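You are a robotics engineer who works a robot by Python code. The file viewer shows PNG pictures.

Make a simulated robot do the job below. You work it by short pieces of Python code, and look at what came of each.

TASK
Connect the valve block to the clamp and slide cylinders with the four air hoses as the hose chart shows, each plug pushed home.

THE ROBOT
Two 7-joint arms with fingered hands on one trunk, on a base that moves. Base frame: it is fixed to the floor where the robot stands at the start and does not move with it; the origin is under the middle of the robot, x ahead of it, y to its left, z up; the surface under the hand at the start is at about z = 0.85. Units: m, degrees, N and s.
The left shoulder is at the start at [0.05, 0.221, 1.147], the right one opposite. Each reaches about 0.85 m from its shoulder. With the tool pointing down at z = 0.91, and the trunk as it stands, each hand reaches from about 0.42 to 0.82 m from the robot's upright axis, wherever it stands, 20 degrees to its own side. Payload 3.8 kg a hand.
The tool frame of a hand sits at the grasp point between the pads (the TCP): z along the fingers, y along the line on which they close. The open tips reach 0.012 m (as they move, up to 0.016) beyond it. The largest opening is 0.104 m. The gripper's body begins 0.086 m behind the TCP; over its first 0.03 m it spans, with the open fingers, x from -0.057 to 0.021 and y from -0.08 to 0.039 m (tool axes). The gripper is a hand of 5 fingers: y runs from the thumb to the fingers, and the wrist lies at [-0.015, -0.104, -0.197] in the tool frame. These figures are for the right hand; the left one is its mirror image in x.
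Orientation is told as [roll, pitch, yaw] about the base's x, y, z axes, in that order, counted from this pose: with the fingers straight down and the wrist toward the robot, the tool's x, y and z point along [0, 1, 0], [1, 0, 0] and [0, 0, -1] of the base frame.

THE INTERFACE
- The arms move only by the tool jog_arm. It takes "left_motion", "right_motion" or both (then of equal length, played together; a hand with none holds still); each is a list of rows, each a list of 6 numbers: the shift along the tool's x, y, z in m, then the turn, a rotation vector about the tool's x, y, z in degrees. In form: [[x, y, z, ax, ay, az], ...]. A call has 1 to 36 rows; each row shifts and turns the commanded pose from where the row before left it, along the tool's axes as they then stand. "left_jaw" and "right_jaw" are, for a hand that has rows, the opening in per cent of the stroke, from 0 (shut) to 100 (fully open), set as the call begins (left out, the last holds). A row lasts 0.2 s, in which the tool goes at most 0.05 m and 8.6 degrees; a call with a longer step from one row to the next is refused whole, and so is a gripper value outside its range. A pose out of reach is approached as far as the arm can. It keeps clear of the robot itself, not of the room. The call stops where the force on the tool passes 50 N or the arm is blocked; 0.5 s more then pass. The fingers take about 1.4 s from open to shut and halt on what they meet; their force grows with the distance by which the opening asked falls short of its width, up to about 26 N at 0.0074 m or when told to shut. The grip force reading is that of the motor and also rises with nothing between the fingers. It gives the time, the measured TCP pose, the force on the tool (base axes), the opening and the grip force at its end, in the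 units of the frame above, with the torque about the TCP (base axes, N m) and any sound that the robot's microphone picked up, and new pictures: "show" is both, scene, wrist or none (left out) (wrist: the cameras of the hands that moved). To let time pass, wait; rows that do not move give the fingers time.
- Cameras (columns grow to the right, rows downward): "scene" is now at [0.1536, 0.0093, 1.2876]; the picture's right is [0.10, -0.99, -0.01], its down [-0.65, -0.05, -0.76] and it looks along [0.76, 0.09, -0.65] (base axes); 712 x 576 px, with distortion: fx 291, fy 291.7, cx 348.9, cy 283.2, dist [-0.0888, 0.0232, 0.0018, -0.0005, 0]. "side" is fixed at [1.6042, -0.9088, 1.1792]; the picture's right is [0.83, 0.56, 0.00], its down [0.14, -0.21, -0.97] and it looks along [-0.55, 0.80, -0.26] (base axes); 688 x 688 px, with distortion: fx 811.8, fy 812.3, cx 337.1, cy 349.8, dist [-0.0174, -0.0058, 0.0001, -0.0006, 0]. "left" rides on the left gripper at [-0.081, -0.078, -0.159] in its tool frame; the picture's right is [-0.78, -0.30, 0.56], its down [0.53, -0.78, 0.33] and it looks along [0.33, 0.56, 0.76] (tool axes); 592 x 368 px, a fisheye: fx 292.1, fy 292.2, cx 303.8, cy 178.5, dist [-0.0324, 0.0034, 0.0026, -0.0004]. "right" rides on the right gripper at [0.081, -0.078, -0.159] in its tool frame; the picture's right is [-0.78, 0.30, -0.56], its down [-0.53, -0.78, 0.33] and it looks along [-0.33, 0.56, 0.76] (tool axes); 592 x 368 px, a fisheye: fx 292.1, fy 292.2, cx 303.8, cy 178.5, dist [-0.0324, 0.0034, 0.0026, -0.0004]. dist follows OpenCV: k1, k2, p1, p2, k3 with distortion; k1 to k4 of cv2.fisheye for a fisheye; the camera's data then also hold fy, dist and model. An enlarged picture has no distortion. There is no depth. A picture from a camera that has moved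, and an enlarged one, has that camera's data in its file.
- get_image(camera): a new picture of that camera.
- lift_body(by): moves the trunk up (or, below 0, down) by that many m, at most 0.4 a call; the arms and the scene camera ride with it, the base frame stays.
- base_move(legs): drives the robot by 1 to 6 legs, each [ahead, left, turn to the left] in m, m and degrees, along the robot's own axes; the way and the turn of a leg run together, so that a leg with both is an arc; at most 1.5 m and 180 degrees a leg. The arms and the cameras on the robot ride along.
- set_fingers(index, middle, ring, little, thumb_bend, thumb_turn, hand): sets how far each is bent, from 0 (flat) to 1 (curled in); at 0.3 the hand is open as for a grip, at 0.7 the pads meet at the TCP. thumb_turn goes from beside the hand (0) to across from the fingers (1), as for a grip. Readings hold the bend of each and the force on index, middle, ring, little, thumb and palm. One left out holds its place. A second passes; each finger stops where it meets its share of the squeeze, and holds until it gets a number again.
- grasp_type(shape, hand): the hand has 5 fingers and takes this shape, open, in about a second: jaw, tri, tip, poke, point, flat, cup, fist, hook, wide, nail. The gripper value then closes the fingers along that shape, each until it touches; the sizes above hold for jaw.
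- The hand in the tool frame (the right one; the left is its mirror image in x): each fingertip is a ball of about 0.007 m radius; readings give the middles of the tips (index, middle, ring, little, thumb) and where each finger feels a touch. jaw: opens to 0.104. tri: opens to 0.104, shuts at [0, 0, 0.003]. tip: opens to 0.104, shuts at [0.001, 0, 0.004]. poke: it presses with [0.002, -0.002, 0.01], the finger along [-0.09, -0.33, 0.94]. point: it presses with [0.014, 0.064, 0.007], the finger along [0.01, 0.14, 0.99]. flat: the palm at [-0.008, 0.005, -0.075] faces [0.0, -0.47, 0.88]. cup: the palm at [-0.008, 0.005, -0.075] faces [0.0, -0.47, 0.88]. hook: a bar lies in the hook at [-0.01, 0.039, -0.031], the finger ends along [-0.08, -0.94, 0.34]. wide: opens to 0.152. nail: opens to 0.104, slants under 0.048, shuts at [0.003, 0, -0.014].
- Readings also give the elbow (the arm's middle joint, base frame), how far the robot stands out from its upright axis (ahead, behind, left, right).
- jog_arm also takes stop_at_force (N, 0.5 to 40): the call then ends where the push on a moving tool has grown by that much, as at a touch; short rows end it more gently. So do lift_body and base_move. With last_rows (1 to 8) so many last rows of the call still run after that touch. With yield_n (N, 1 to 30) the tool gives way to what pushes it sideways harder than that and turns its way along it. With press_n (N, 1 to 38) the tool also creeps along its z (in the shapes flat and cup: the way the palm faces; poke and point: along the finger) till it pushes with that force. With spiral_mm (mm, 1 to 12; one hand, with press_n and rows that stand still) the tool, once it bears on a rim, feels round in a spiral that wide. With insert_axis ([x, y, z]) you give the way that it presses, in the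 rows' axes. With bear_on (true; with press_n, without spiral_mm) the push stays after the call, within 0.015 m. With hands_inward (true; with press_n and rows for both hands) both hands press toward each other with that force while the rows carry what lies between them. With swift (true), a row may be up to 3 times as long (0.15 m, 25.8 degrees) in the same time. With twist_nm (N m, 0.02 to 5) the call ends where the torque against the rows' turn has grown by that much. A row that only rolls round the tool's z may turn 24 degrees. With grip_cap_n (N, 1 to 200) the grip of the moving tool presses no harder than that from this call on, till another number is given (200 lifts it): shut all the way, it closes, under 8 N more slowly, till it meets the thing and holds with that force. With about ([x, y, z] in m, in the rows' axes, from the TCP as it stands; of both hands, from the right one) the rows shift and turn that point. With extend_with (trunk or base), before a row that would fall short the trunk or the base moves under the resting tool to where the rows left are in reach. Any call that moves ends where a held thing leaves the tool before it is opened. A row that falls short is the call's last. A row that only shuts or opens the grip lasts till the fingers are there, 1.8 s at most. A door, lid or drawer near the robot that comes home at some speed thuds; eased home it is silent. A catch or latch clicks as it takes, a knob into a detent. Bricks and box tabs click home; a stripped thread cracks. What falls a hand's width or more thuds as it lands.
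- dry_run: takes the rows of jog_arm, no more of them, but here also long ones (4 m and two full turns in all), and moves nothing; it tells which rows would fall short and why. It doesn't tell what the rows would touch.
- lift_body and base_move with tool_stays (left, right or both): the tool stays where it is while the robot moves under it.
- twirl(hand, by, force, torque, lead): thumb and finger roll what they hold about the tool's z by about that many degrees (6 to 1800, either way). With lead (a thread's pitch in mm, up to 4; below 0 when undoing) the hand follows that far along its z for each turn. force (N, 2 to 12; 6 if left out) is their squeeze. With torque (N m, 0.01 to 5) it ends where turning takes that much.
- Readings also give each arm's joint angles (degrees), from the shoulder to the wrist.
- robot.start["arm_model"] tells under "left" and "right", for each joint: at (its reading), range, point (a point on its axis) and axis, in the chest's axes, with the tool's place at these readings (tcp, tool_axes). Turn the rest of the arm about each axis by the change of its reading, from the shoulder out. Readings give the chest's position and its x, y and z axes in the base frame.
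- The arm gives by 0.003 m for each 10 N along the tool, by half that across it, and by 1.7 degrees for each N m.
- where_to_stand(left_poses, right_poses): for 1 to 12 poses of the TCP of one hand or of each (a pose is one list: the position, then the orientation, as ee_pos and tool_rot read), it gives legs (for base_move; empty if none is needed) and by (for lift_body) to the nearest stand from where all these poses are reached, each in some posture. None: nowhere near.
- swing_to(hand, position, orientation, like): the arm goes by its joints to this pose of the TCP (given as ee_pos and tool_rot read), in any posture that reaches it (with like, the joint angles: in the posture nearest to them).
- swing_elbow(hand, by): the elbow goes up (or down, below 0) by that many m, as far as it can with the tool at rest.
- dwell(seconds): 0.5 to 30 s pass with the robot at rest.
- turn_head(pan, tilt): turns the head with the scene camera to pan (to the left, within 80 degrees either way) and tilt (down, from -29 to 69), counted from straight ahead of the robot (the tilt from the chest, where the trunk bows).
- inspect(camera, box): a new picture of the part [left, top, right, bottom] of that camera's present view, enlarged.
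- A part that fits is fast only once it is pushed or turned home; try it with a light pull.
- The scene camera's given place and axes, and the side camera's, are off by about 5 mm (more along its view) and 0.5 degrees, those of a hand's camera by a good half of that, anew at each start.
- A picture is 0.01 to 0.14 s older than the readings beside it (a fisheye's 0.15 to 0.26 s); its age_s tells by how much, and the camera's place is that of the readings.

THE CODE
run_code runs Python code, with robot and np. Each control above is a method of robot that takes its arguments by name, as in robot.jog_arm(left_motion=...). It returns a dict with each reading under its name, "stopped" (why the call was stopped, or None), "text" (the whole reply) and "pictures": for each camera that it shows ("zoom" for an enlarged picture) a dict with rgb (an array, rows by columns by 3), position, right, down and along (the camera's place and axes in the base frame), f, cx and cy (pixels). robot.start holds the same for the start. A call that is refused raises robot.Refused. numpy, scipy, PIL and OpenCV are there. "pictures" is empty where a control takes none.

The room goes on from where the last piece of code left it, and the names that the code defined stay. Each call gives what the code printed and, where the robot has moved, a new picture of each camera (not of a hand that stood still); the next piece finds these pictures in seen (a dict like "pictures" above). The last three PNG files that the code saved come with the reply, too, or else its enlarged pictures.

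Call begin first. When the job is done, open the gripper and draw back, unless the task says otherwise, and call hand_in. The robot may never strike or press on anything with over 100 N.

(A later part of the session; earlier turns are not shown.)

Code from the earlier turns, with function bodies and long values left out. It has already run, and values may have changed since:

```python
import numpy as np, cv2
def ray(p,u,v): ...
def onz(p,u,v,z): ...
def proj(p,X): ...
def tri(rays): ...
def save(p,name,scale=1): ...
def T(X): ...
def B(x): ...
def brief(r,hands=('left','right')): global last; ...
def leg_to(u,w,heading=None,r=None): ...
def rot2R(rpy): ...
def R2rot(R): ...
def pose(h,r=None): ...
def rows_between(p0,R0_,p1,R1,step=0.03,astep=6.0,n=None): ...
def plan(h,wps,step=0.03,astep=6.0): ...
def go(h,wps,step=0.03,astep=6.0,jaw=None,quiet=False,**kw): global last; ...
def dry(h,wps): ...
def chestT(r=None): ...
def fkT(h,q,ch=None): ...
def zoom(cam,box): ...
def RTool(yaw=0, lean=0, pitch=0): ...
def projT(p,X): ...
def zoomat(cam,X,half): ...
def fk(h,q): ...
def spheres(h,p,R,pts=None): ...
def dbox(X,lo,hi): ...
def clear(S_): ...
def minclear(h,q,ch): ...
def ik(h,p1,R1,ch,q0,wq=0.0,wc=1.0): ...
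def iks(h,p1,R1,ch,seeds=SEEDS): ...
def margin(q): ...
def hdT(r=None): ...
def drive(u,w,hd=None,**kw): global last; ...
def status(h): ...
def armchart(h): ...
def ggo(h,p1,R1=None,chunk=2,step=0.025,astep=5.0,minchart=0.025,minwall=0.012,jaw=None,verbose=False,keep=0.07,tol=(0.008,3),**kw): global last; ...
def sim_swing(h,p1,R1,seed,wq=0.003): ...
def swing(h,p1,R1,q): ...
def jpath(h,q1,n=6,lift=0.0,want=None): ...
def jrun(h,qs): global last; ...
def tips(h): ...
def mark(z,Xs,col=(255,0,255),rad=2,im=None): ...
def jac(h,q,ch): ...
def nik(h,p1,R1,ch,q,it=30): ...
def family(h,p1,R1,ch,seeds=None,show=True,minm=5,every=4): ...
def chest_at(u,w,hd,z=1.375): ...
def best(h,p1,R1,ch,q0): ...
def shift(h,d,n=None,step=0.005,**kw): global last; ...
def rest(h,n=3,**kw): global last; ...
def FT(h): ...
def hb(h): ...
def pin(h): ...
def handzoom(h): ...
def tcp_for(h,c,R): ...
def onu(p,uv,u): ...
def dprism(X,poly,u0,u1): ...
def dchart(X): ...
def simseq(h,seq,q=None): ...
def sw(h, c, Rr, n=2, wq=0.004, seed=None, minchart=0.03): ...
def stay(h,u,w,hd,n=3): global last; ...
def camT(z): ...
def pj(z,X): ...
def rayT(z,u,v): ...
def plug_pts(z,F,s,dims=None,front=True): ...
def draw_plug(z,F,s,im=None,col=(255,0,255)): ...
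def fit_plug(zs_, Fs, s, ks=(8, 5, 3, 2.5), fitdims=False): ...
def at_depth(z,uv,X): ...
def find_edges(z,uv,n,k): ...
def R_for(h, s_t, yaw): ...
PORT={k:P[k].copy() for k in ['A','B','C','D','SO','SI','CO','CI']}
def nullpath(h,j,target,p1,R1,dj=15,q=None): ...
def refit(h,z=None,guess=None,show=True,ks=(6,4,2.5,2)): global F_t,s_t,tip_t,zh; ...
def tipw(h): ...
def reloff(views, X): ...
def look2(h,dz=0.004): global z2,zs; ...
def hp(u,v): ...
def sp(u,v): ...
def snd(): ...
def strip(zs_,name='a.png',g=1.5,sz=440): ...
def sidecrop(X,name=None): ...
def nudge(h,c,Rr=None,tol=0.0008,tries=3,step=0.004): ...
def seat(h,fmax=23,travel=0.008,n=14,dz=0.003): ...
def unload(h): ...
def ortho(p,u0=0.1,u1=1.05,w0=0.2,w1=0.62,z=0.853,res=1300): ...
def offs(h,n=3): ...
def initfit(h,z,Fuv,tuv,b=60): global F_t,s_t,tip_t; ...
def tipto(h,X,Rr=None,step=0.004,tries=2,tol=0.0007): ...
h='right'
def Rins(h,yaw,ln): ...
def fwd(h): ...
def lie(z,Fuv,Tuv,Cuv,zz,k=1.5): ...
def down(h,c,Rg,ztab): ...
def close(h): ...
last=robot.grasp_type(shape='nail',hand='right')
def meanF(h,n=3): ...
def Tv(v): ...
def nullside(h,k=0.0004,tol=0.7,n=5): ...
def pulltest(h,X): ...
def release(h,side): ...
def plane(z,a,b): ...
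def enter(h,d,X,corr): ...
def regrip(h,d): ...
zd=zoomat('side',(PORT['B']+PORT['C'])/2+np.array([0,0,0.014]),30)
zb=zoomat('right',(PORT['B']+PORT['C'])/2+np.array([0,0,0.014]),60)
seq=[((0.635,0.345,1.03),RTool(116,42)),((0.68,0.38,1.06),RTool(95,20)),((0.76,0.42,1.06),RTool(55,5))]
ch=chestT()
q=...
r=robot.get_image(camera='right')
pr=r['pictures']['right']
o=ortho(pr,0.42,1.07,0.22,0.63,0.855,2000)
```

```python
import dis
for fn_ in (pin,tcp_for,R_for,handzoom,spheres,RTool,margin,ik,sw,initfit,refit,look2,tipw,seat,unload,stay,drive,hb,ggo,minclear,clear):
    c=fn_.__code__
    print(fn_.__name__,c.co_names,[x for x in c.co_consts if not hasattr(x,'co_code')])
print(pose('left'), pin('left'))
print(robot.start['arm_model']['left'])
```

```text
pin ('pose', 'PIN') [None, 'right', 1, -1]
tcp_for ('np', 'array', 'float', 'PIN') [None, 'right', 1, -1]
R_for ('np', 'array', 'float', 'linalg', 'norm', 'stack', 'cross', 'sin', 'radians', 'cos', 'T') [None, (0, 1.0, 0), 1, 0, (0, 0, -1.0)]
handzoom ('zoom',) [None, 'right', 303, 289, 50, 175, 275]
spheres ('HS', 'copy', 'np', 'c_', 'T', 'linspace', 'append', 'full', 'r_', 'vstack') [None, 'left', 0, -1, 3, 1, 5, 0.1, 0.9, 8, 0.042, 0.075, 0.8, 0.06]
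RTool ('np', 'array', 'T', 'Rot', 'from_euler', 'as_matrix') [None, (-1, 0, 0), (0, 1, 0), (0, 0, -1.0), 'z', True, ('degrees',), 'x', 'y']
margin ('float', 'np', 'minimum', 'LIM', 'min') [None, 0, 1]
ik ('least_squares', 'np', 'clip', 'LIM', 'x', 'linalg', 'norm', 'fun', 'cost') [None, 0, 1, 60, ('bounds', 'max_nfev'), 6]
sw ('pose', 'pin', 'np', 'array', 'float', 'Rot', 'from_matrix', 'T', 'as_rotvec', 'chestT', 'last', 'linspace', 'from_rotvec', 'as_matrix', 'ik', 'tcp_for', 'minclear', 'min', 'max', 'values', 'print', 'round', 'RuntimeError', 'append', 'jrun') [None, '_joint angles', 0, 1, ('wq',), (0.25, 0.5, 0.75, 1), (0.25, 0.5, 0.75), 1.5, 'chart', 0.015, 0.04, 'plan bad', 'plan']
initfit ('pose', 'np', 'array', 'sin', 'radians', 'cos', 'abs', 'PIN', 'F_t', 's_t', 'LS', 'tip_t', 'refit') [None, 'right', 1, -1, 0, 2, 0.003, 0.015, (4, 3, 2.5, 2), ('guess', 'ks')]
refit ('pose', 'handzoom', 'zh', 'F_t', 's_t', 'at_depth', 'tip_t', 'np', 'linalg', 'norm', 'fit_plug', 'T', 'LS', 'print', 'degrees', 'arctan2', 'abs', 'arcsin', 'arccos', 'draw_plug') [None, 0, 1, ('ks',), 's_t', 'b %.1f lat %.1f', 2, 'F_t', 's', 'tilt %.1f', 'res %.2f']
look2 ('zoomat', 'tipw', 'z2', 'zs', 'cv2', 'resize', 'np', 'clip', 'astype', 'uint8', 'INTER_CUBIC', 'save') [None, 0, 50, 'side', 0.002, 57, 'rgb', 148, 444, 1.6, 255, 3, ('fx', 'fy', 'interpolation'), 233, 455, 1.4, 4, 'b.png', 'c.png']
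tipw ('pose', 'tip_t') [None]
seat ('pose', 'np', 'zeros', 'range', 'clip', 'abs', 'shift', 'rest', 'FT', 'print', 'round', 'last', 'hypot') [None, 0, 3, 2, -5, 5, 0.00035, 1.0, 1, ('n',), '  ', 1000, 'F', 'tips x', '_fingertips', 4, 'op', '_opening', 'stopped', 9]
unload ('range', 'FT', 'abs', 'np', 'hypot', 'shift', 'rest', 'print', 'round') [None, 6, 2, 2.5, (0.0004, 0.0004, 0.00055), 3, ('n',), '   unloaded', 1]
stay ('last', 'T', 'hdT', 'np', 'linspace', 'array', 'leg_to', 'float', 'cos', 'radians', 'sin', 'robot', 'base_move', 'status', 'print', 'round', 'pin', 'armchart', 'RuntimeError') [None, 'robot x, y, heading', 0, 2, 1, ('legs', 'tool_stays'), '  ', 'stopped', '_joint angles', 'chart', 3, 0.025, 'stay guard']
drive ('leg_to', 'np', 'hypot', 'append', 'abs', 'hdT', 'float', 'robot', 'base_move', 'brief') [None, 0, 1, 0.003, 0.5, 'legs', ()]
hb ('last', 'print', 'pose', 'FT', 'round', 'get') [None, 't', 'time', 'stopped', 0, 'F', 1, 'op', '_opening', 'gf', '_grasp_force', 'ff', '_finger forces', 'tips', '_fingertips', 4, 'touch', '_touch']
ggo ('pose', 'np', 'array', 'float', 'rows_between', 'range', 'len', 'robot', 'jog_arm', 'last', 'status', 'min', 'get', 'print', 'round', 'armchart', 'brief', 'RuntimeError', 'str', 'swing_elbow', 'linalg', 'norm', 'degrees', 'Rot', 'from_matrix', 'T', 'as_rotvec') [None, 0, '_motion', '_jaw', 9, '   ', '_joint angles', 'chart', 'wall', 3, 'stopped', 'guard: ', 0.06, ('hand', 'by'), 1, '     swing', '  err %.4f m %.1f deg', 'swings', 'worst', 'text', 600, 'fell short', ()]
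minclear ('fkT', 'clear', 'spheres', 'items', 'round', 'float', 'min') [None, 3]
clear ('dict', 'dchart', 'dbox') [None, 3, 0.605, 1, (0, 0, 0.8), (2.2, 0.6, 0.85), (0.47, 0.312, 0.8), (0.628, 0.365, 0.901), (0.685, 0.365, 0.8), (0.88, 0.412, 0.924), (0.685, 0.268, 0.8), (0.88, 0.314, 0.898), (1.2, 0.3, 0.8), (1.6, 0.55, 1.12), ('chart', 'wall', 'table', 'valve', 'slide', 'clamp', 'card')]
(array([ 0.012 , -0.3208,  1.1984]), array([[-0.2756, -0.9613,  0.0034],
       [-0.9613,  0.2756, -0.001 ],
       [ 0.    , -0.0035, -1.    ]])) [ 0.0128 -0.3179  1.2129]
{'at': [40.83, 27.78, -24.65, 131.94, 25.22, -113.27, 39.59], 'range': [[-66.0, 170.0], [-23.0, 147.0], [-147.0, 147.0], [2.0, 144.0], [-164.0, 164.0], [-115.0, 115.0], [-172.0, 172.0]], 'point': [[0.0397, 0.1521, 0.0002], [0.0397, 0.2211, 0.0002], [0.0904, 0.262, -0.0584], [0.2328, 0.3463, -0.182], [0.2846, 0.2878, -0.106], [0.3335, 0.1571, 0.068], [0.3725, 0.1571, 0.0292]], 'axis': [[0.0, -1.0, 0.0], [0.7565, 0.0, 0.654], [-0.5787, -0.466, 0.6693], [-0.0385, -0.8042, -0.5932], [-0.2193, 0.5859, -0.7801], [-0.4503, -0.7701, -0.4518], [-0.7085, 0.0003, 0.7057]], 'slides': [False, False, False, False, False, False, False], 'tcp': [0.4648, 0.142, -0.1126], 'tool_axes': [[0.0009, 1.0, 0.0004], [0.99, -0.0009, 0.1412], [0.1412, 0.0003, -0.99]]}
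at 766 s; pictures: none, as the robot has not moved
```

```python
L='left'
def RL(psi,lean,pitch=0): return RTool(-psi,-lean,pitch)
keys={'red':((0.955,0.52,0.858),RL(-30,-26)),'green':((0.908,0.475,0.858),RL(9,-26)),'parkR':((0.88,0.19,0.858),RL(60,-26)),'parkG':((0.85,0.10,0.858),RL(80,-26)),
'blue':((0.652,0.509,0.858),RL(3,-26)),'yellow':((0.774,0.517,0.858),RL(-3,-26)),
'SO':((0.7025,0.3955,0.94),RL(50,64)),'SI':((0.826,0.3945,0.94),RL(55,64)),'CO':((0.7015,0.298,0.914),RL(50,64)),'CI':((0.825,0.298,0.914),RL(55,64))}
seeds=[np.array(s,float) for s in ([0,110,-90,90,100,40,60],[30,80,-60,70,30,-30,110],[0,110,-100,105,130,50,-50],[20,80,-60,70,-20,-40,30])]
def bestik(h,c,R,ch,seeds=seeds):
    out=[]
    for s in seeds:
        res=ik(h,tcp_for(h,np.array(c),R),R,ch,s,0.0005,0.0)
        if res[1]<0.1:
            m=minclear(h,res[0],ch); out.append((min(margin(res[0]),25)+min(m['chart'],0.08)*300,res[0],m))
    if not out: return None
    out.sort(key=lambda x:-x[0]); return out[0]
import time; t0=time.time()
for st in [(0.60,-0.23,-40,1.28),(0.60,-0.23,-60,1.28),(0.60,-0.23,-80,1.28)]:
    ch=chest_at(*st); print(st)
    for k_,(c,R) in keys.items():
        b=bestik(L,c,R,ch)
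        print('  ',k_, None if b is None else (np.round(b[1]),round(margin(b[1])),{x:b[2][x] for x in ('chart','wall','valve','slide','clamp','table')}))
print(time.time()-t0)
```

```text
(0.6, -0.23, -40, 1.28)
   red None
   green None
   parkR (array([ 53.,  41., -80.,  87.,  64., -28.,  34.]), 57, {'chart': -0.06, 'wall': 0.329, 'valve': 0.134, 'slide': 0.089, 'clamp': -0.007, 'table': 0.005})
   parkG (array([ 55.,  44., -88.,  96.,  79., -28.,  12.]), 48, {'chart': -0.048, 'wall': 0.341, 'valve': 0.155, 'slide': 0.161, 'clamp': 0.079, 'table': 0.005})
   blue (array([ 50.,  57., -72.,  64.,  54., -23.,  71.]), 62, {'chart': -0.026, 'wall': 0.052, 'valve': 0.065, 'slide': 0.065, 'clamp': 0.146, 'table': 0.005})
   yellow (array([  79.,   33., -124.,   46.,   59.,  -18.,  108.]), 23, {'chart': 0.018, 'wall': 0.046, 'valve': 0.085, 'slide': 0.017, 'clamp': 0.102, 'table': 0.005})
   SO (array([ 22.,  31., -37.,  96., -32., -76.,   8.]), 39, {'chart': -0.049, 'wall': 0.192, 'valve': 0.066, 'slide': 0.007, 'clamp': 0.048, 'table': 0.062})
   SI (array([ 49.,  24., -65.,  74., -19., -77.,  19.]), 38, {'chart': -0.065, 'wall': 0.195, 'valve': 0.174, 'slide': 0.007, 'clamp': 0.047, 'table': 0.062})
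   CO (array([ 20.,  35., -52., 105., -35., -90.,  18.]), 25, {'chart': -0.046, 'wall': 0.29, 'valve': 0.068, 'slide': 0.056, 'clamp': 0.007, 'table': 0.036})
   CI (array([ 27.,  13., -48.,  84., -42., -81.,  11.]), 34, {'chart': -0.028, 'wall': 0.291, 'valve': 0.174, 'slide': 0.059, 'clamp': 0.007, 'table': 0.036})
(0.6, -0.23, -60, 1.28)
   red None
   green (array([ 46.,  51., -61.,  60.,  36., -32.,  88.]), 58, {'chart': -0.02, 'wall': 0.084, 'valve': 0.134, 'slide': -0.005, 'clamp': 0.086, 'table': 0.005})
   parkR (array([ 35.,  68., -68., 104.,  44., -21.,  61.]), 40, {'chart': 0.004, 'wall': 0.29, 'valve': 0.136, 'slide': 0.089, 'clamp': -0.007, 'table': 0.005})
   parkG (array([ 41.,  69., -79., 111.,  61., -19.,  35.]), 33, {'chart': -0.014, 'wall': 0.286, 'valve': 0.154, 'slide': 0.161, 'clamp': 0.079, 'table': 0.005})
   blue (array([ 20.,  87., -63.,  81.,  17., -12., 130.]), 42, {'chart': 0.066, 'wall': 0.052, 'valve': 0.065, 'slide': 0.065, 'clamp': 0.146, 'table': 0.005})
   yellow (array([ 35.,  69., -59.,  72.,  31., -31., 108.]), 64, {'chart': 0.011, 'wall': 0.046, 'valve': 0.085, 'slide': 0.017, 'clamp': 0.101, 'table': 0.005})
   SO (array([ 28.,  72., -61., 112.,  -7., -91.,  42.]), 24, {'chart': -0.005, 'wall': 0.192, 'valve': 0.066, 'slide': 0.007, 'clamp': 0.048, 'table': 0.062})
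   SI (array([ 55.,  56., -82.,  95.,  -2., -89.,  39.]), 26, {'chart': -0.001, 'wall': 0.195, 'valve': 0.174, 'slide': 0.007, 'clamp': 0.047, 'table': 0.062})
   CO (array([  11.,   61.,  -51.,  119.,  -21., -104.,   39.]), 11, {'chart': -0.054, 'wall': 0.29, 'valve': 0.068, 'slide': 0.056, 'clamp': 0.007, 'table': 0.036})
   CI (array([ 20.,  39., -46., 102., -30., -96.,  23.]), 19, {'chart': -0.067, 'wall': 0.291, 'valve': 0.139, 'slide': 0.059, 'clamp': 0.007, 'table': 0.036})
(0.6, -0.23, -80, 1.28)
   red (array([ 37.,  59., -50.,  54.,  26., -59., 131.]), 41, {'chart': -0.005, 'wall': 0.049, 'valve': 0.183, 'slide': 0.02, 'clamp': 0.093, 'table': 0.005})
   green (array([ 23.,  83., -61.,  78.,  25., -24., 129.]), 43, {'chart': 0.071, 'wall': 0.084, 'valve': 0.156, 'slide': -0.005, 'clamp': 0.086, 'table': 0.005})
   parkR (array([ 39.,  94., -90., 115., -27., -16., 147.]), 25, {'chart': 0.018, 'wall': 0.248, 'valve': 0.136, 'slide': 0.089, 'clamp': -0.007, 'table': 0.005})
   parkG (array([ -5.,  93., -50., 122., 139.,  12., -34.]), 22, {'chart': -0.009, 'wall': 0.246, 'valve': 0.156, 'slide': 0.161, 'clamp': 0.079, 'table': 0.005})
   blue (array([  4., 103., -85.,  86., 124.,  28.,  55.]), 40, {'chart': 0.124, 'wall': 0.052, 'valve': 0.065, 'slide': 0.065, 'clamp': 0.146, 'table': 0.005})
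   yellow (array([  76.,   98., -126.,   84.,   10.,  -22.,  155.]), 17, {'chart': 0.095, 'wall': 0.046, 'valve': 0.085, 'slide': 0.017, 'clamp': 0.102, 'table': 0.005})
   SO (array([-17., 104., -41., 122.,  11., -90.,  80.]), 22, {'chart': 0.01, 'wall': 0.192, 'valve': 0.066, 'slide': 0.007, 'clamp': 0.048, 'table': 0.062})
   SI (array([ 38.,  84., -76., 110.,   5., -92.,  55.]), 23, {'chart': 0.036, 'wall': 0.195, 'valve': 0.174, 'slide': 0.007, 'clamp': 0.047, 'table': 0.062})
   CO (array([  47.,   87., -105.,  129.,    3., -109.,   76.]), 6, {'chart': -0.041, 'wall': 0.248, 'valve': 0.068, 'slide': 0.056, 'clamp': 0.007, 'table': 0.036})
   CI (array([   2.,   66.,  -39.,  116.,  -11., -106.,   46.]), 9, {'chart': -0.02, 'wall': 0.279, 'valve': 0.174, 'slide': 0.059, 'clamp': 0.007, 'table': 0.036})
73.92270135879517
at 766 s; pictures: none, as the robot has not moved
```

```python
r=robot.turn_head(pan=80,tilt=40); p1=r['pictures']['scene']; last=r
save(p1['rgb'],'h1.png',1.3)
print(last['stands out'])
def floormap(ps,u0=-1.0,u1=2.0,w0=-2.0,w1=0.7,res=300):
    return ortho(ps,u0,u1,w0,w1,0.0,res)
save(floormap(p1),'f1.png',1)
```

```text
[0.548, 0.356, 0.481, 0.744]
at 768 s; pictures: scene, side, h1.png, f1.png
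```

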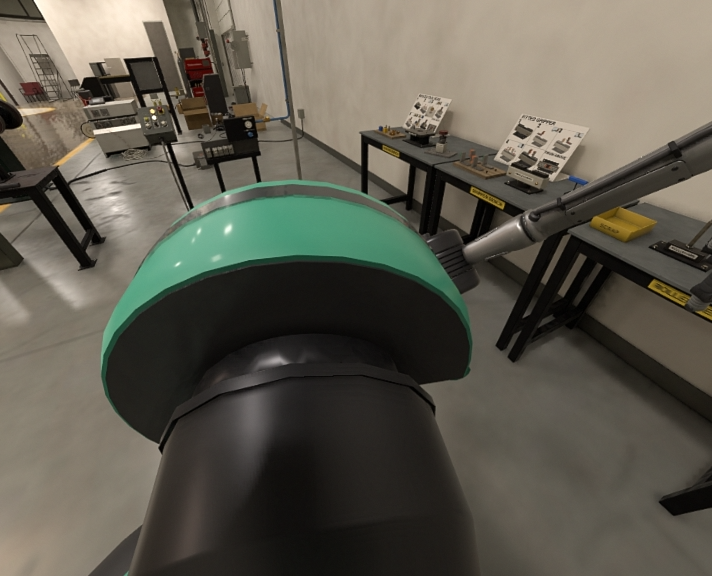

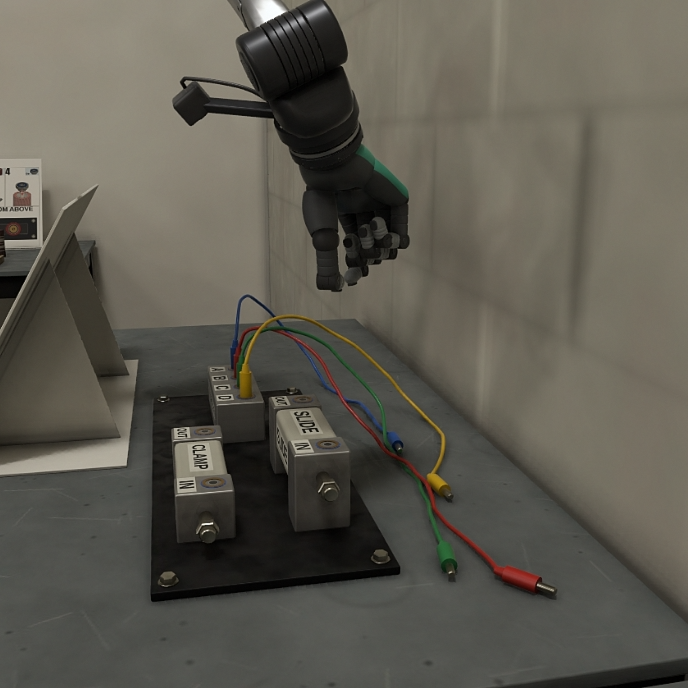

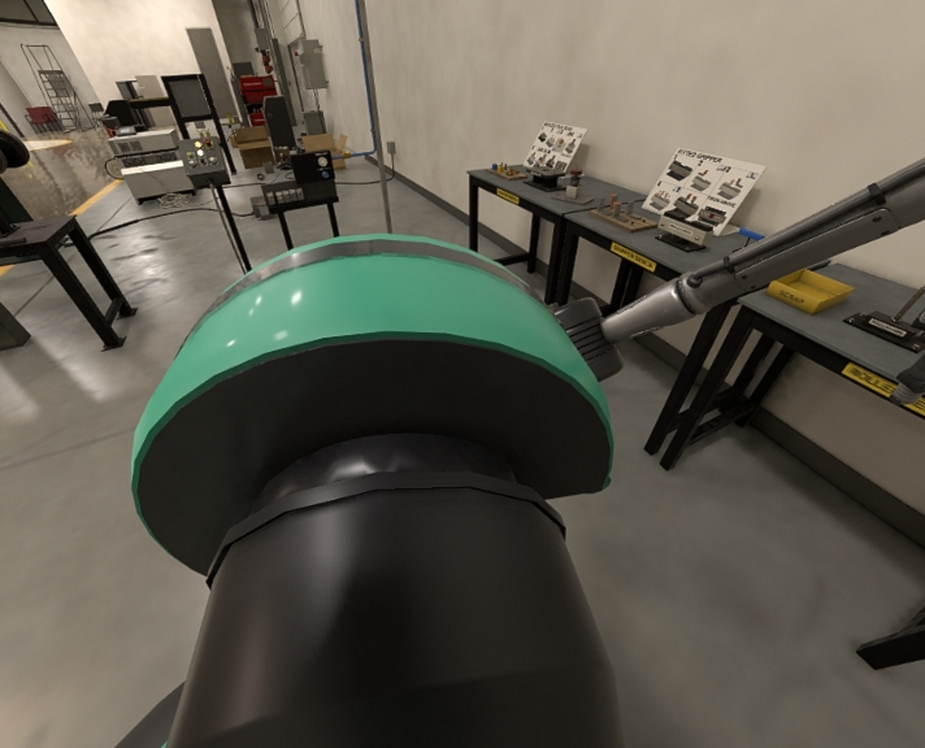

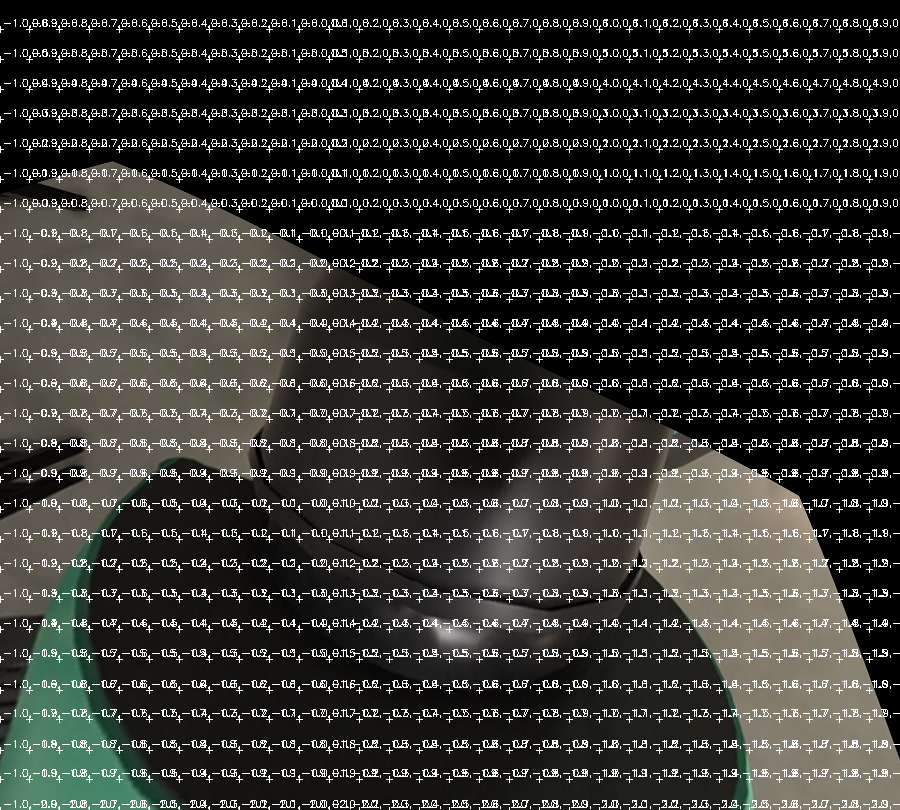

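```python
last=robot.lift_body(by=0.085); hb(h); print(status(h))
drive(0.555,-0.80,74); print(status(h),hdT())
qpark=np.array([54,40.4,-20.6,112.8,45.5,-108,31.5])
res=fkT('right',qpark); print(res[0], len(res))
q=np.array(last['right_joint angles'])
for a in np.linspace(0,1,9):
    qq=q+(qpark-q)*a; print(np.round(fkT('right',qq)[0],2),minclear('right',qq,chestT())['chart'],minclear('right',qq,chestT())['table'])
```

```text
t 770.0 None [0.762  0.4239 1.1268] F [-0.2 -0.4  0.1] op 0.0207 gf 0.0 ff [0.1, 0.0, 0.0, 0.1, 0.0, 0.0] tips [0.0036, 0.0183, -0.0132] [0.0022, -0.019, -0.0158] touch None
{'chart': 0.215, 'wall': 0.125, 'table': 0.3, 'valve': 0.278, 'slide': 0.226, 'clamp': 0.266, 'card': 0.36}
t 774.6 stopped None
  left T [ 0.0108 -0.8778  1.2829] rot [0.0, 0.1, 120.6] F [0.6, 0.0, 0.1] op 0.0379 gf 0.0 q [51.4, 37.5, -19.2, 111.1, 42.3, -108.4, 29.1] elbT [ 0.2434 -1.1013  1.2408]
  right T [ 0.7627 -0.1312  1.1294] rot [-5.1, -0.1, 101.7] F [0.1, 0.9, 0.4] op 0.0207 gf 0.0 q [-5.4, 133.8, -110.3, 98.9, 73.4, 60.2, 40.9] elbT [ 0.6624 -0.3459  1.5505]
  base T [ 0.554  -0.7821] 121.0 chest [ 0.5832 -0.7938  1.3692] trunk [-0.439, 0.018]
{'chart': 0.271, 'wall': 0.681, 'table': 0.326, 'valve': 0.496, 'slide': 0.509, 'clamp': 0.443, 'card': 0.571} 74.4
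[ 0.1483 -0.4213  1.303 ] 4
[ 0.76 -0.13  1.13] 0.272 0.326
[ 0.69 -0.16  1.  ] 0.204 0.214
[ 0.57 -0.21  0.92] 0.194 0.177
[ 0.45 -0.26  0.89] 0.226 0.207
[ 0.32 -0.31  0.92] 0.282 0.263
[ 0.22 -0.35  0.99] 0.355 0.337
[ 0.15 -0.38  1.09] 0.409 0.428
[ 0.13 -0.4   1.2 ] 0.418 0.439
[ 0.15 -0.42  1.3 ] 0.441 0.456
at 775 s; pictures: scene, right, left, side
```

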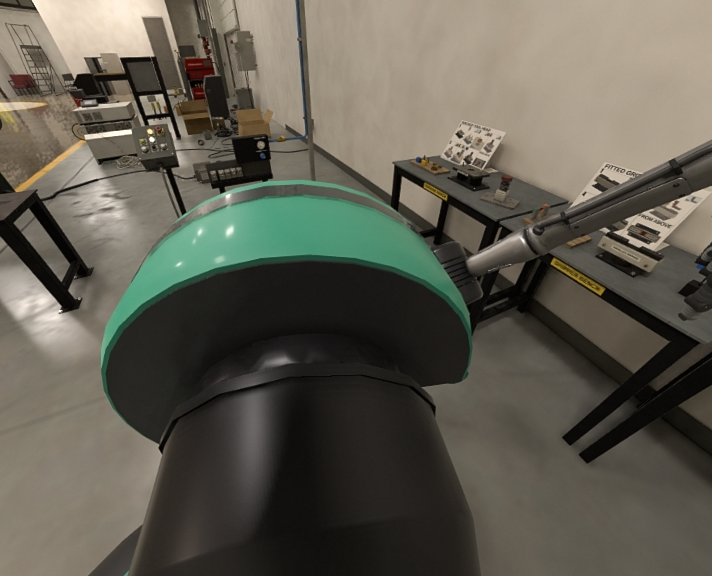

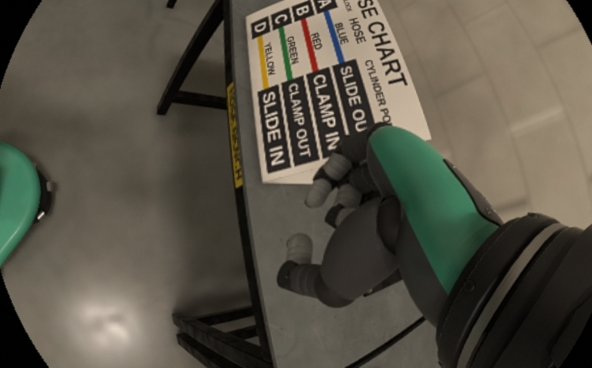

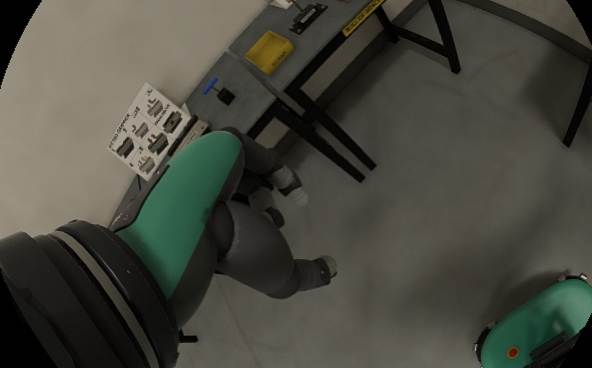

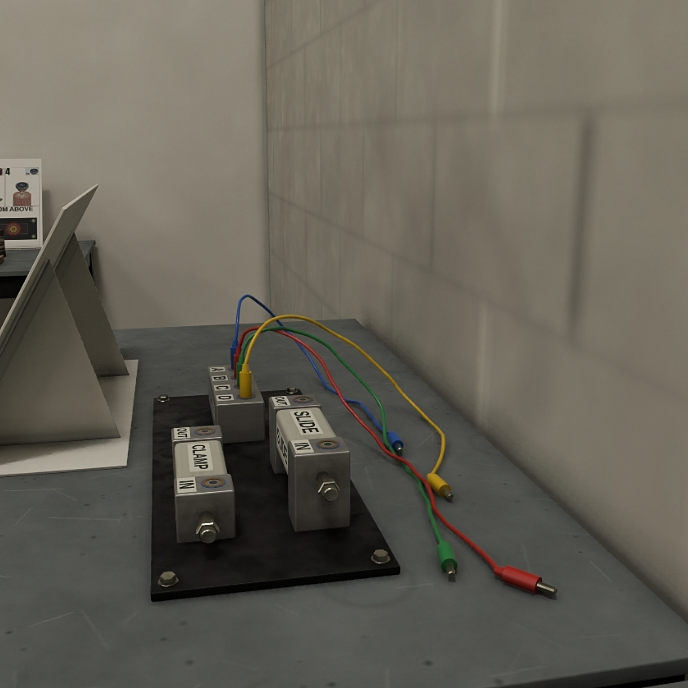

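```python
pr=robot.get_image(camera='right')['pictures']['right']
for uv in [(173,316),(178,335),(158,112),(53,200),(40,165),(35,220)]:
    print(uv,T(onz(pr,uv[0],uv[1],0.0)),T(onz(pr,uv[0],uv[1],0.1)))
zf=zoom('right',[140,270,290,368]); save(zf['rgb'],'f.png',1.3)
q=np.array(last['right_joint angles'])
qs=[q+(qpark-q)*a for a in np.linspace(0,1,9)[1:]]
jrun('right',qs)
```

```text
(173, 316) [0.9992 0.0075 0.    ] [ 0.9814 -0.0129  0.1   ]
(178, 335) [1.0884 0.0109 0.    ] [ 1.0637 -0.0098  0.1   ]
(158, 112) [0.0444 0.0165 0.    ] [ 0.1012 -0.0047  0.1   ]
(53, 200) [ 0.4862 -0.4861  0.    ] [ 0.5086 -0.468   0.1   ]
(40, 165) [ 0.3369 -0.5615  0.    ] [ 0.3709 -0.5376  0.1   ]
(35, 220) [ 0.5698 -0.5747  0.    ] [ 0.5856 -0.5497  0.1   ]
  t 775.7 None [1.4, 122.3, -98.8, 101.1, 70.5, 39.4, 39.2] dq 1 0.204 0.703
  t 776.8 None [8.2, 110.5, -86.9, 102.6, 67.6, 18.2, 37.7] dq 1 0.192 0.739
  t 777.9 None [15.9, 98.9, -75.8, 104.2, 64.3, -2.7, 36.3] dq 1 0.226 0.789
  t 779.1 None [26.0, 87.1, -67.0, 106.0, 59.4, -24.3, 36.5] dq 2 0.282 0.813
  t 780.2 None [32.4, 75.6, -54.9, 108.0, 55.5, -45.2, 35.8] dq 1 0.355 0.815
  t 781.3 None [38.6, 63.3, -42.2, 109.2, 52.1, -66.4, 33.6] dq 1 0.407 0.827
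  t 782.4 None [46.6, 51.9, -31.8, 111.1, 48.8, -87.2, 32.8] dq 0 0.416 0.843
  t 783.8 None [68.0, 55.9, -41.2, 112.5, 60.5, -95.0, 41.2] dq 21 0.438 0.83
t 783.8 stopped None
  right T [ 0.147  -0.4194  1.3018] rot [0.0, -1.6, 120.9] F [0.6, 0.1, -0.4] op 0.0207 gf 0.1 q [68.0, 55.9, -41.2, 112.5, 60.5, -95.0, 41.2] elbT [ 0.5003 -0.2981  1.3219]
  base T [ 0.554 -0.782] 121.0 chest [ 0.582  -0.7933  1.3679] trunk [-0.439, 0.018]
at 784 s; pictures: scene, right, side, f.png
```

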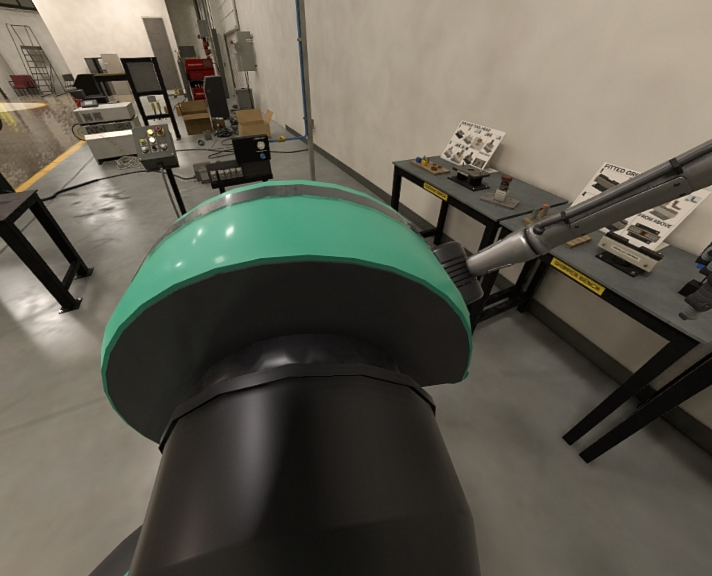

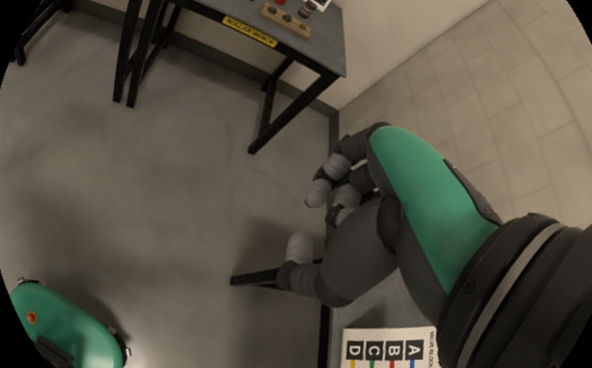

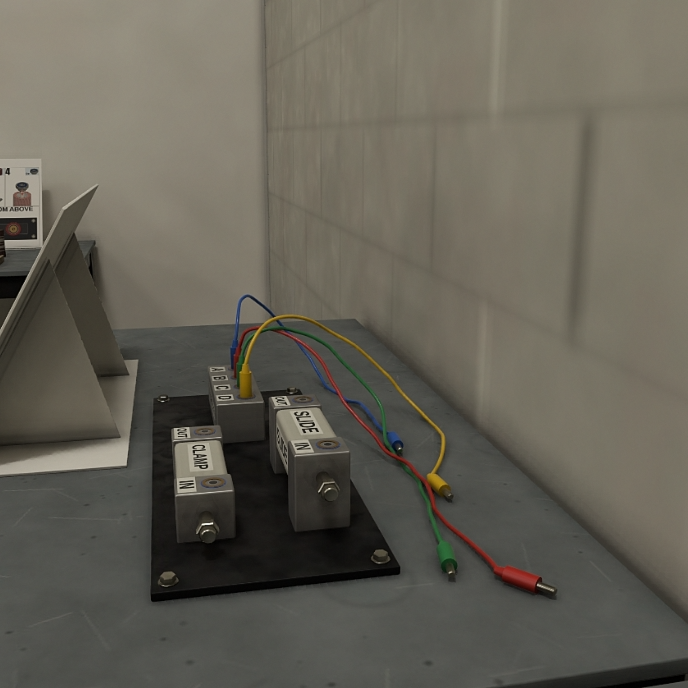

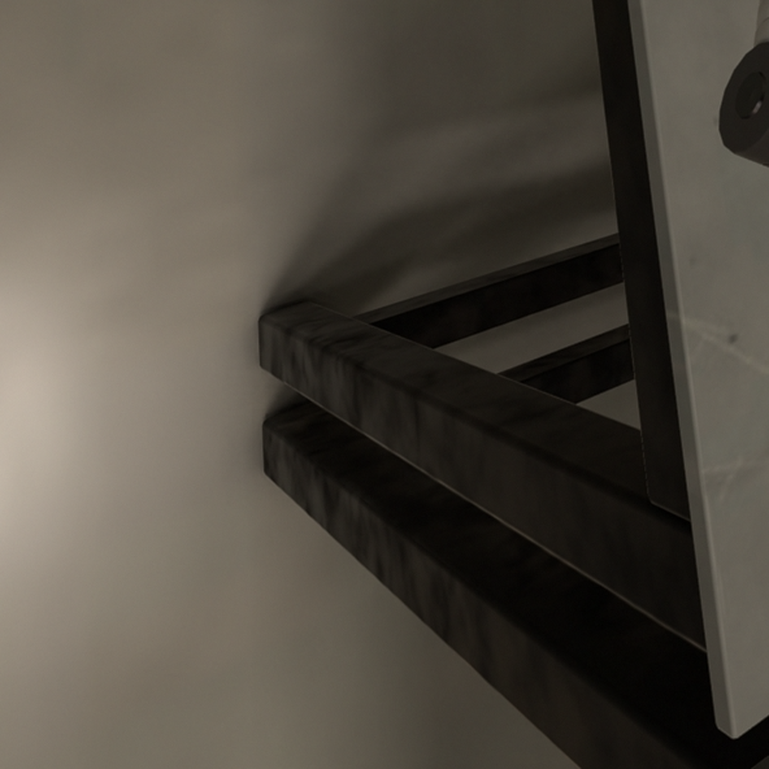

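```python
def ikfam(h,c,R,ch,seed):
    p=tcp_for(h,np.array(c),R)
    r1=ik(h,p,R,ch,np.array(seed,float),0.004,0.0)
    if r1[1]>0.3: return None
    m=minclear(h,r1[0],ch)
    return r1[0],m
def show(st,names,seeds):
    ch=chest_at(*st); print(st)
    for k_ in names:
        c,R=keys[k_]
        for s in seeds:
            b=ikfam(L,c,R,ch,s)
            if b is not None: print('   ',k_,np.round(b[0]),'m',round(margin(b[0])),'chart',b[1]['chart'])
keys['SO']=((0.7025,0.3955,0.94),RL(58,64)); keys['CO']=((0.7015,0.298,0.914),RL(50,64)); keys['SI']=((0.826,0.3945,0.94),RL(78,64)); keys['CI']=((0.825,0.298,0.914),RL(75,64))
t0=time.time()
for st in [(0.72,-0.24,-45,1.33),(0.72,-0.24,-65,1.33),(0.72,-0.24,-85,1.33),(0.76,-0.34,-65,1.30)]:
    show(st,['red','green','blue','yellow','parkR','parkG'],[[10,105,-90,80,110,30,70],[40,85,-85,75,25,-30,120]])
    show(st,['SO','SI','CO','CI'],[[10,105,-100,105,130,85,-90],[40,90,-85,110,0,-85,60]])
print(time.time()-t0)
```

```text
(0.72, -0.24, -45, 1.33)
    green [  77.   30. -147.   42.  160.    2.   20.] m 0 chart 0.053
    green [ 58.  38. -91.  42.  60. -15.  74.] m 40 chart 0.005
    blue [ 31.  66. -64.  55. 110.  -9.  16.] m 53 chart 0.022
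    blue [  56.   67. -105.   55.   19.    5.  125.] m 42 chart 0.05
    yellow [  79.   45. -147.   51.  164.    7.   16.] m 0 chart 0.07
    yellow [ 53.  54. -90.  51.  46. -14.  95.] m 49 chart 0.021
    parkR [ 47.  62. -90.  95.  74. -10.  26.] m 49 chart -0.023
    parkR [  69.   59. -119.   95.   10.   -2.  100.] m 28 chart -0.014
    parkG [ 38.  64. -84. 103.  94. -18. -11.] m 41 chart -0.048
    parkG [  73.   60. -126.  103.  -26.    4.  122.] m 21 chart -0.033
(0.72, -0.24, -45, 1.33)
    SO [   1.   63.  -36.  105.  154.   64. -148.] m 10 chart -0.046
    SO [ 43.  72. -88. 105. -18. -70.  49.] m 39 chart -0.03
    SI [  29.   60.  -65.   98.  154.   51. -148.] m 10 chart -0.034
    SI [ 50.  62. -90.  98. -23. -55.  42.] m 46 chart -0.022
    CO [  -3.   55.  -42.  112.  146.   83. -145.] m 18 chart -0.023
    CO [ 34.  64. -86. 112. -20. -92.  51.] m 23 chart -0.026
    CI [  19.   55.  -63.  107.  146.   66. -148.] m 18 chart -0.024
    CI [ 45.  57. -95. 107. -27. -73.  44.] m 37 chart -0.029
(0.72, -0.24, -65, 1.33)
    red [ 31.  15.  30.  47. 144.  45. -93.] m 20 chart 0.03
    red [ 49.  50. -78.  47.  29. -47. 135.] m 37 chart 0.025
    green [  82.   63. -145.   68.  164.   15.    8.] m 0 chart 0.106
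    green [ 39.  71. -80.  68.  20. -16. 124.] m 48 chart 0.061
    blue [ 15.  88. -86.  67.  93.  19.  67.] m 59 chart 0.096
    blue [ 25.  88. -96.  67.  94.  20.  67.] m 51 chart 0.097
    yellow [  68.   79. -129.   69.  161.   15.    6.] m 3 chart 0.1
    yellow [  8.  80. -56.  69.   4. -13. 148.] m 24 chart 0.078
    parkR [ 34.  84. -92. 107. 121.  10. -14.] m 37 chart 0.005
    parkR [  53.   84. -112.  107.  118.   12.   -9.] m 35 chart 0.008
    parkG [ 13.  84. -73. 114.  84.   4.   5.] m 30 chart -0.024
    parkG [ 20.  84. -80. 114.  85.   4.   4.] m 30 chart -0.023
(0.72, -0.24, -65, 1.33)
    SO [  39.   93. -101.  115.  163.   78. -109.] m 1 chart -0.011
    SO [ 32.  93. -93. 115. -17. -78.  71.] m 29 chart -0.011
    SI [  19.   86.  -72.  110.  153.   64. -121.] m 11 chart 0.008
    SI [ 36.  86. -90. 110. -26. -65.  60.] m 34 chart 0.01
    CO [ -29.   74.  -33.  121.  157.   97. -118.] m 7 chart -0.031
    CO [  19.   81.  -85.  121.  -14. -100.   72.] m 15 chart -0.033
    CI [  -5.   73.  -51.  117.  147.   80. -129.] m 17 chart -0.035
    CI [ 34.  76. -94. 117. -27. -84.  59.] m 27 chart -0.019
(0.72, -0.24, -85, 1.33)
    red [  9.  77. -53.  67.  31. -45. 154.] m 18 chart 0.093
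    green [ 12.  91. -81.  78. 144.  21.  27.] m 20 chart 0.133
    blue [  -8.   86. -104.   64.  116.   48.   83.] m 43 chart 0.111
    blue [  -0.   86. -113.   64.  117.   49.   83.] m 34 chart 0.111
    yellow [  6.  93. -94.  74. 132.  29.  58.] m 32 chart 0.123
    parkR [  8.  97. -89. 112. 105.  37.  15.] m 32 chart 0.045
    parkR [  27.   97. -106.  112.  104.   35.   14.] m 32 chart 0.042
    parkG [  8.  95. -91. 118.  93.  34.   5.] m 26 chart 0.024
    parkG [  26.   95. -109.  118.   92.   32.    5.] m 26 chart 0.021
(0.72, -0.24, -85, 1.33)
    SO [  43.  105. -126.  118.  162.   83.  -86.] m 2 chart 0.003
    SO [  23.  102. -110.  118.  -15.  -85.   98.] m 26 chart 0.007
    SI [  49.  103. -122.  116.  150.   74.  -99.] m 14 chart 0.044
    SI [  26.  101. -102.  116.  -27.  -76.   86.] m 28 chart 0.051
    CO [  19.   89. -105.  124.   -3. -104.  101.] m 11 chart 0.016
    CI [  7.  89. -85. 122. 157.  95. -98.] m 7 chart 0.041
    CI [  22.   89. -100.  122.  -23.  -95.   82.] m 20 chart 0.041
(0.76, -0.34, -65, 1.3)
    green [ 39.  65. -68.  41. 113. -14.  20.] m 39 chart 0.006
    green [ 29.  63. -46.  41.  96. -18.  25.] m 39 chart -0.005
    yellow [ 20.  69. -49.  35. 129. -15.   7.] m 33 chart -0.004
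    yellow [  51.   71. -111.   35.   21.   12.  147.] m 25 chart 0.016
    parkR [ 15.  92. -69.  97.  29.  14.  81.] m 47 chart -0.018
    parkR [ 39.  92. -92.  97.  25.  14.  84.] m 47 chart -0.019
    parkG [  2.  96. -61. 106.  19.  19.  75.] m 38 chart -0.018
    parkG [ 36.  95. -93. 106.   8.  19.  84.] m 38 chart -0.022
(0.76, -0.34, -65, 1.3)
    SO [  65.  102. -118.  104.  160.   57. -112.] m 4 chart -0.033
    SO [ 34. 101. -92. 104. -18. -59.  74.] m 40 chart -0.028
    SI [  31.   94.  -81.  100.  151.   48. -112.] m 13 chart -0.002
    SI [ 37.  94. -87. 100. -29. -47.  68.] m 44 chart -0.003
    CO [  82.   99. -141.  116.  164.   80. -111.] m 0 chart -0.003
    CO [ 32.  95. -94. 116. -12. -81.  75.] m 28 chart 0.001
    CI [  28.   91.  -85.  113.  152.   67. -115.] m 12 chart 0.01
    CI [ 34.  91. -91. 113. -28. -67.  65.] m 31 chart 0.01
30.705886840820312
at 784 s; pictures: none, as the robot has not moved
```

```python
keys['SO']=((0.7025,0.3955,0.94),RL(30,64)); keys['CO']=((0.7015,0.298,0.914),RL(25,64)); keys['SI']=((0.826,0.3945,0.94),RL(50,64)); keys['CI']=((0.825,0.298,0.914),RL(45,64))
keys['parkR']=((0.92,0.21,0.858),RL(35,-26)); keys['parkG']=((0.90,0.11,0.858),RL(45,-26))
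def show2(st,names,seeds):
    ch=chest_at(*st); print(st)
    for k_ in names:
        c,R=keys[k_]
        for s in seeds:
            b=ikfam(L,c,R,ch,s)
            if b is not None: print('   ',k_,np.round(b[0]),'m',round(margin(b[0])),{x:b[1][x] for x in ('chart','slide','clamp','valve')})
t0=time.time()
for st in [(0.60,-0.23,-75,1.33),(0.60,-0.23,-90,1.33),(0.70,-0.24,-72,1.33),(0.70,-0.24,-90,1.33)]:
    show2(st,['red','green','blue','yellow','parkR','parkG'],[[45,85,-100,75,20,-30,130]] if st[2]>-80 else [[10,105,-90,80,110,30,70],[45,85,-100,75,20,-30,130]])
    show2(st,['SO','SI','CO','CI'],[[40,90,-100,110,0,-85,70]])
print(time.time()-t0)
```

```text
(0.6, -0.23, -75, 1.33)
    green [ 50.  68. -94.  62.  23. -19. 133.] m 39 {'chart': 0.074, 'slide': -0.005, 'clamp': 0.086, 'valve': 0.156}
    yellow [ 14.  80. -63.  71.  11. -21. 150.] m 22 {'chart': 0.094, 'slide': 0.017, 'clamp': 0.101, 'valve': 0.085}
    parkR [ 44.  73. -94. 103.  -6. -38. 142.] m 30 {'chart': 0.002, 'slide': 0.085, 'clamp': -0.011, 'valve': 0.183}
    parkG [ 41.  70. -96. 113. -13. -44. 140.] m 31 {'chart': -0.024, 'slide': 0.177, 'clamp': 0.08, 'valve': 0.208}
(0.6, -0.23, -75, 1.33)
    SO [  67.   76. -116.  101.   23. -100.   74.] m 15 {'chart': 0.035, 'slide': 0.007, 'clamp': 0.027, 'valve': 0.076}
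    SI [ 53.  67. -94.  94.   7. -92.  57.] m 23 {'chart': 0.042, 'slide': 0.007, 'clamp': 0.047, 'valve': 0.177}
    CO [  68.   64. -122.  104.   36. -110.   90.] m 5 {'chart': 0.019, 'slide': 0.039, 'clamp': 0.007, 'valve': 0.082}
    CI [  69.   53. -119.   96.   24. -105.   75.] m 10 {'chart': 0.055, 'slide': 0.053, 'clamp': 0.007, 'valve': 0.181}
(0.6, -0.23, -90, 1.33)
    red [ 41.  67. -83.  49.  43. -46. 148.] m 24 {'chart': 0.065, 'slide': 0.02, 'clamp': 0.093, 'valve': 0.246}
    red [ 41.  67. -84.  49.  43. -46. 148.] m 24 {'chart': 0.065, 'slide': 0.02, 'clamp': 0.093, 'valve': 0.246}
    green [-28.  80. -20.  72.   7. -19. 151.] m 21 {'chart': 0.1, 'slide': -0.005, 'clamp': 0.086, 'valve': 0.156}
    blue [   0.   92. -101.   75.  125.   39.   69.] m 39 {'chart': 0.125, 'slide': 0.065, 'clamp': 0.146, 'valve': 0.065}
    blue [ 108.  135. -146.   75.   15.   -3.  114.] m 1 {'chart': 0.061, 'slide': 0.065, 'clamp': 0.146, 'valve': 0.065}
    yellow [ -5.  92. -73.  76. 156.  24.  34.] m 8 {'chart': 0.125, 'slide': 0.017, 'clamp': 0.102, 'valve': 0.085}
    parkR [ 28.  87. -89. 110. 160.  42. -14.] m 4 {'chart': 0.034, 'slide': 0.085, 'clamp': -0.011, 'valve': 0.184}
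    parkR [  6.  87. -67. 110. -19. -42. 165.] m 7 {'chart': 0.032, 'slide': 0.085, 'clamp': -0.011, 'valve': 0.184}
    parkG [ 26.  83. -91. 120. 156.  50. -21.] m 8 {'chart': 0.012, 'slide': 0.177, 'clamp': 0.08, 'valve': 0.22}
    parkG [ -2.  82. -61. 120. -24. -49. 155.] m 17 {'chart': 0.003, 'slide': 0.177, 'clamp': 0.08, 'valve': 0.217}
(0.6, -0.23, -90, 1.33)
    SO [ 38.  93. -97. 108.  27. -96.  84.] m 19 {'chart': 0.056, 'slide': 0.007, 'clamp': 0.027, 'valve': 0.076}
    SI [ 45.  85. -96. 103.  13. -91.  71.] m 24 {'chart': 0.079, 'slide': 0.007, 'clamp': 0.047, 'valve': 0.177}
    CO [  61.   81. -123.  112.   38. -107.   99.] m 8 {'chart': 0.047, 'slide': 0.039, 'clamp': 0.007, 'valve': 0.082}
    CI [  67.   71. -123.  106.   26. -105.   85.] m 10 {'chart': 0.09, 'slide': 0.053, 'clamp': 0.007, 'valve': 0.181}
(0.7, -0.24, -72, 1.33)
    red [ 51.  58. -89.  51.  36. -46. 143.] m 29 {'chart': 0.052, 'slide': 0.02, 'clamp': 0.093, 'valve': 0.243}
    green [ 39.  77. -87.  71.   6. -16. 147.] m 25 {'chart': 0.087, 'slide': -0.005, 'clamp': 0.086, 'valve': 0.156}
    yellow [-38.  78.  -9.  72.   2. -14. 148.] m 24 {'chart': 0.081, 'slide': 0.017, 'clamp': 0.101, 'valve': 0.085}
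    parkR [ 20.  82. -77. 111. -21. -35. 151.] m 21 {'chart': 0.007, 'slide': 0.085, 'clamp': -0.011, 'valve': 0.184}
    parkG [ 28.  80. -92. 121. -29. -43. 149.] m 23 {'chart': -0.011, 'slide': 0.177, 'clamp': 0.08, 'valve': 0.217}
(0.7, -0.24, -72, 1.33)
    SO [ 45.  87. -98. 109.  14. -96.  75.] m 19 {'chart': 0.036, 'slide': 0.007, 'clamp': 0.027, 'valve': 0.076}
    SI [ 47.  78. -95. 105.   2. -90.  62.] m 25 {'chart': 0.055, 'slide': 0.007, 'clamp': 0.047, 'valve': 0.177}
    CO [  62.   75. -123.  114.   25. -109.   91.] m 6 {'chart': 0.029, 'slide': 0.039, 'clamp': 0.007, 'valve': 0.082}
    CI [  56.   66. -110.  109.   10. -107.   74.] m 8 {'chart': 0.055, 'slide': 0.053, 'clamp': 0.007, 'valve': 0.181}
(0.7, -0.24, -90, 1.33)
    red [  4.  81. -54.  67.  34. -43. 159.] m 13 {'chart': 0.111, 'slide': 0.02, 'clamp': 0.093, 'valve': 0.262}
    green [  9.  93. -84.  78. 142.  24.  36.] m 22 {'chart': 0.141, 'slide': -0.005, 'clamp': 0.086, 'valve': 0.156}
    blue [ -13.   84. -106.   64.  122.   52.   85.] m 41 {'chart': 0.108, 'slide': 0.065, 'clamp': 0.146, 'valve': 0.065}
    blue [ 109.  143. -143.   64.  -13.   12.  134.] m 4 {'chart': 0.04, 'slide': 0.065, 'clamp': 0.146, 'valve': 0.065}
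    yellow [  3.  93. -98.  74. 133.  32.  64.] m 31 {'chart': 0.126, 'slide': 0.017, 'clamp': 0.101, 'valve': 0.085}
    yellow [ 115.  136. -145.   74.   29.  -11.   99.] m 2 {'chart': 0.038, 'slide': 0.017, 'clamp': 0.101, 'valve': 0.085}
    parkR [  9.  94. -87. 116. 141.  49.   5.] m 23 {'chart': 0.066, 'slide': 0.085, 'clamp': -0.011, 'valve': 0.184}
    parkG [ 10.  89. -91. 125. 137.  57.  -6.] m 19 {'chart': 0.047, 'slide': 0.177, 'clamp': 0.08, 'valve': 0.222}
    parkG [-55.  88. -26. 125. -43. -56. 172.] m 0 {'chart': 0.042, 'slide': 0.177, 'clamp': 0.08, 'valve': 0.222}
(0.7, -0.24, -90, 1.33)
    SO [  37.  101. -110.  114.   20.  -88.   95.] m 27 {'chart': 0.074, 'slide': 0.007, 'clamp': 0.027, 'valve': 0.076}
    SI [  39.   96. -103.  113.    7.  -88.   82.] m 27 {'chart': 0.107, 'slide': 0.007, 'clamp': 0.047, 'valve': 0.177}
    CO [  33.   90. -108.  119.   29. -102.  107.] m 13 {'chart': 0.072, 'slide': 0.039, 'clamp': 0.007, 'valve': 0.082}
    CI [  48.   83. -114.  117.   16. -105.   91.] m 10 {'chart': 0.112, 'slide': 0.053, 'clamp': 0.007, 'valve': 0.181}
20.44916820526123
at 784 s; pictures: none, as the robot has not moved
```

```python
robot.turn_head(pan=0,tilt=45)
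last=robot.base_move(legs=[[0,0,-164.4]]); print(last['stopped'],hdT(),T(np.array(last['robot x, y, heading'][:2]+[0])))
h='left'
last=robot.grasp_type(shape='nail',hand='left')
chF=chest_at(0.70,-0.24,-90,1.368)
b=ikfam(L,(0.88,0.40,1.12),RL(10,-10),chF,[10,110,-90,85,115,35,60]); print(b)
q=np.array(last['left_joint angles'])
for a in np.linspace(0,1,9):
    qq=q+(b[0]-q)*a; print(np.round(fkT('left',qq)[0],2),minclear('left',qq,chestT()))
```

```text
None -92.80000000000001 [ 0.557  -0.7864  0.    ]
None
Traceback (most recent call last):
  File "code164", line 9, in <module>
    qq=q+(b[0]-q)*a; print(np.round(fkT('left',qq)[0],2),minclear('left',qq,chestT()))
          ~^^^
TypeError: 'NoneType' object is not subscriptable
at 794 s; pictures: scene, right, left, side
```

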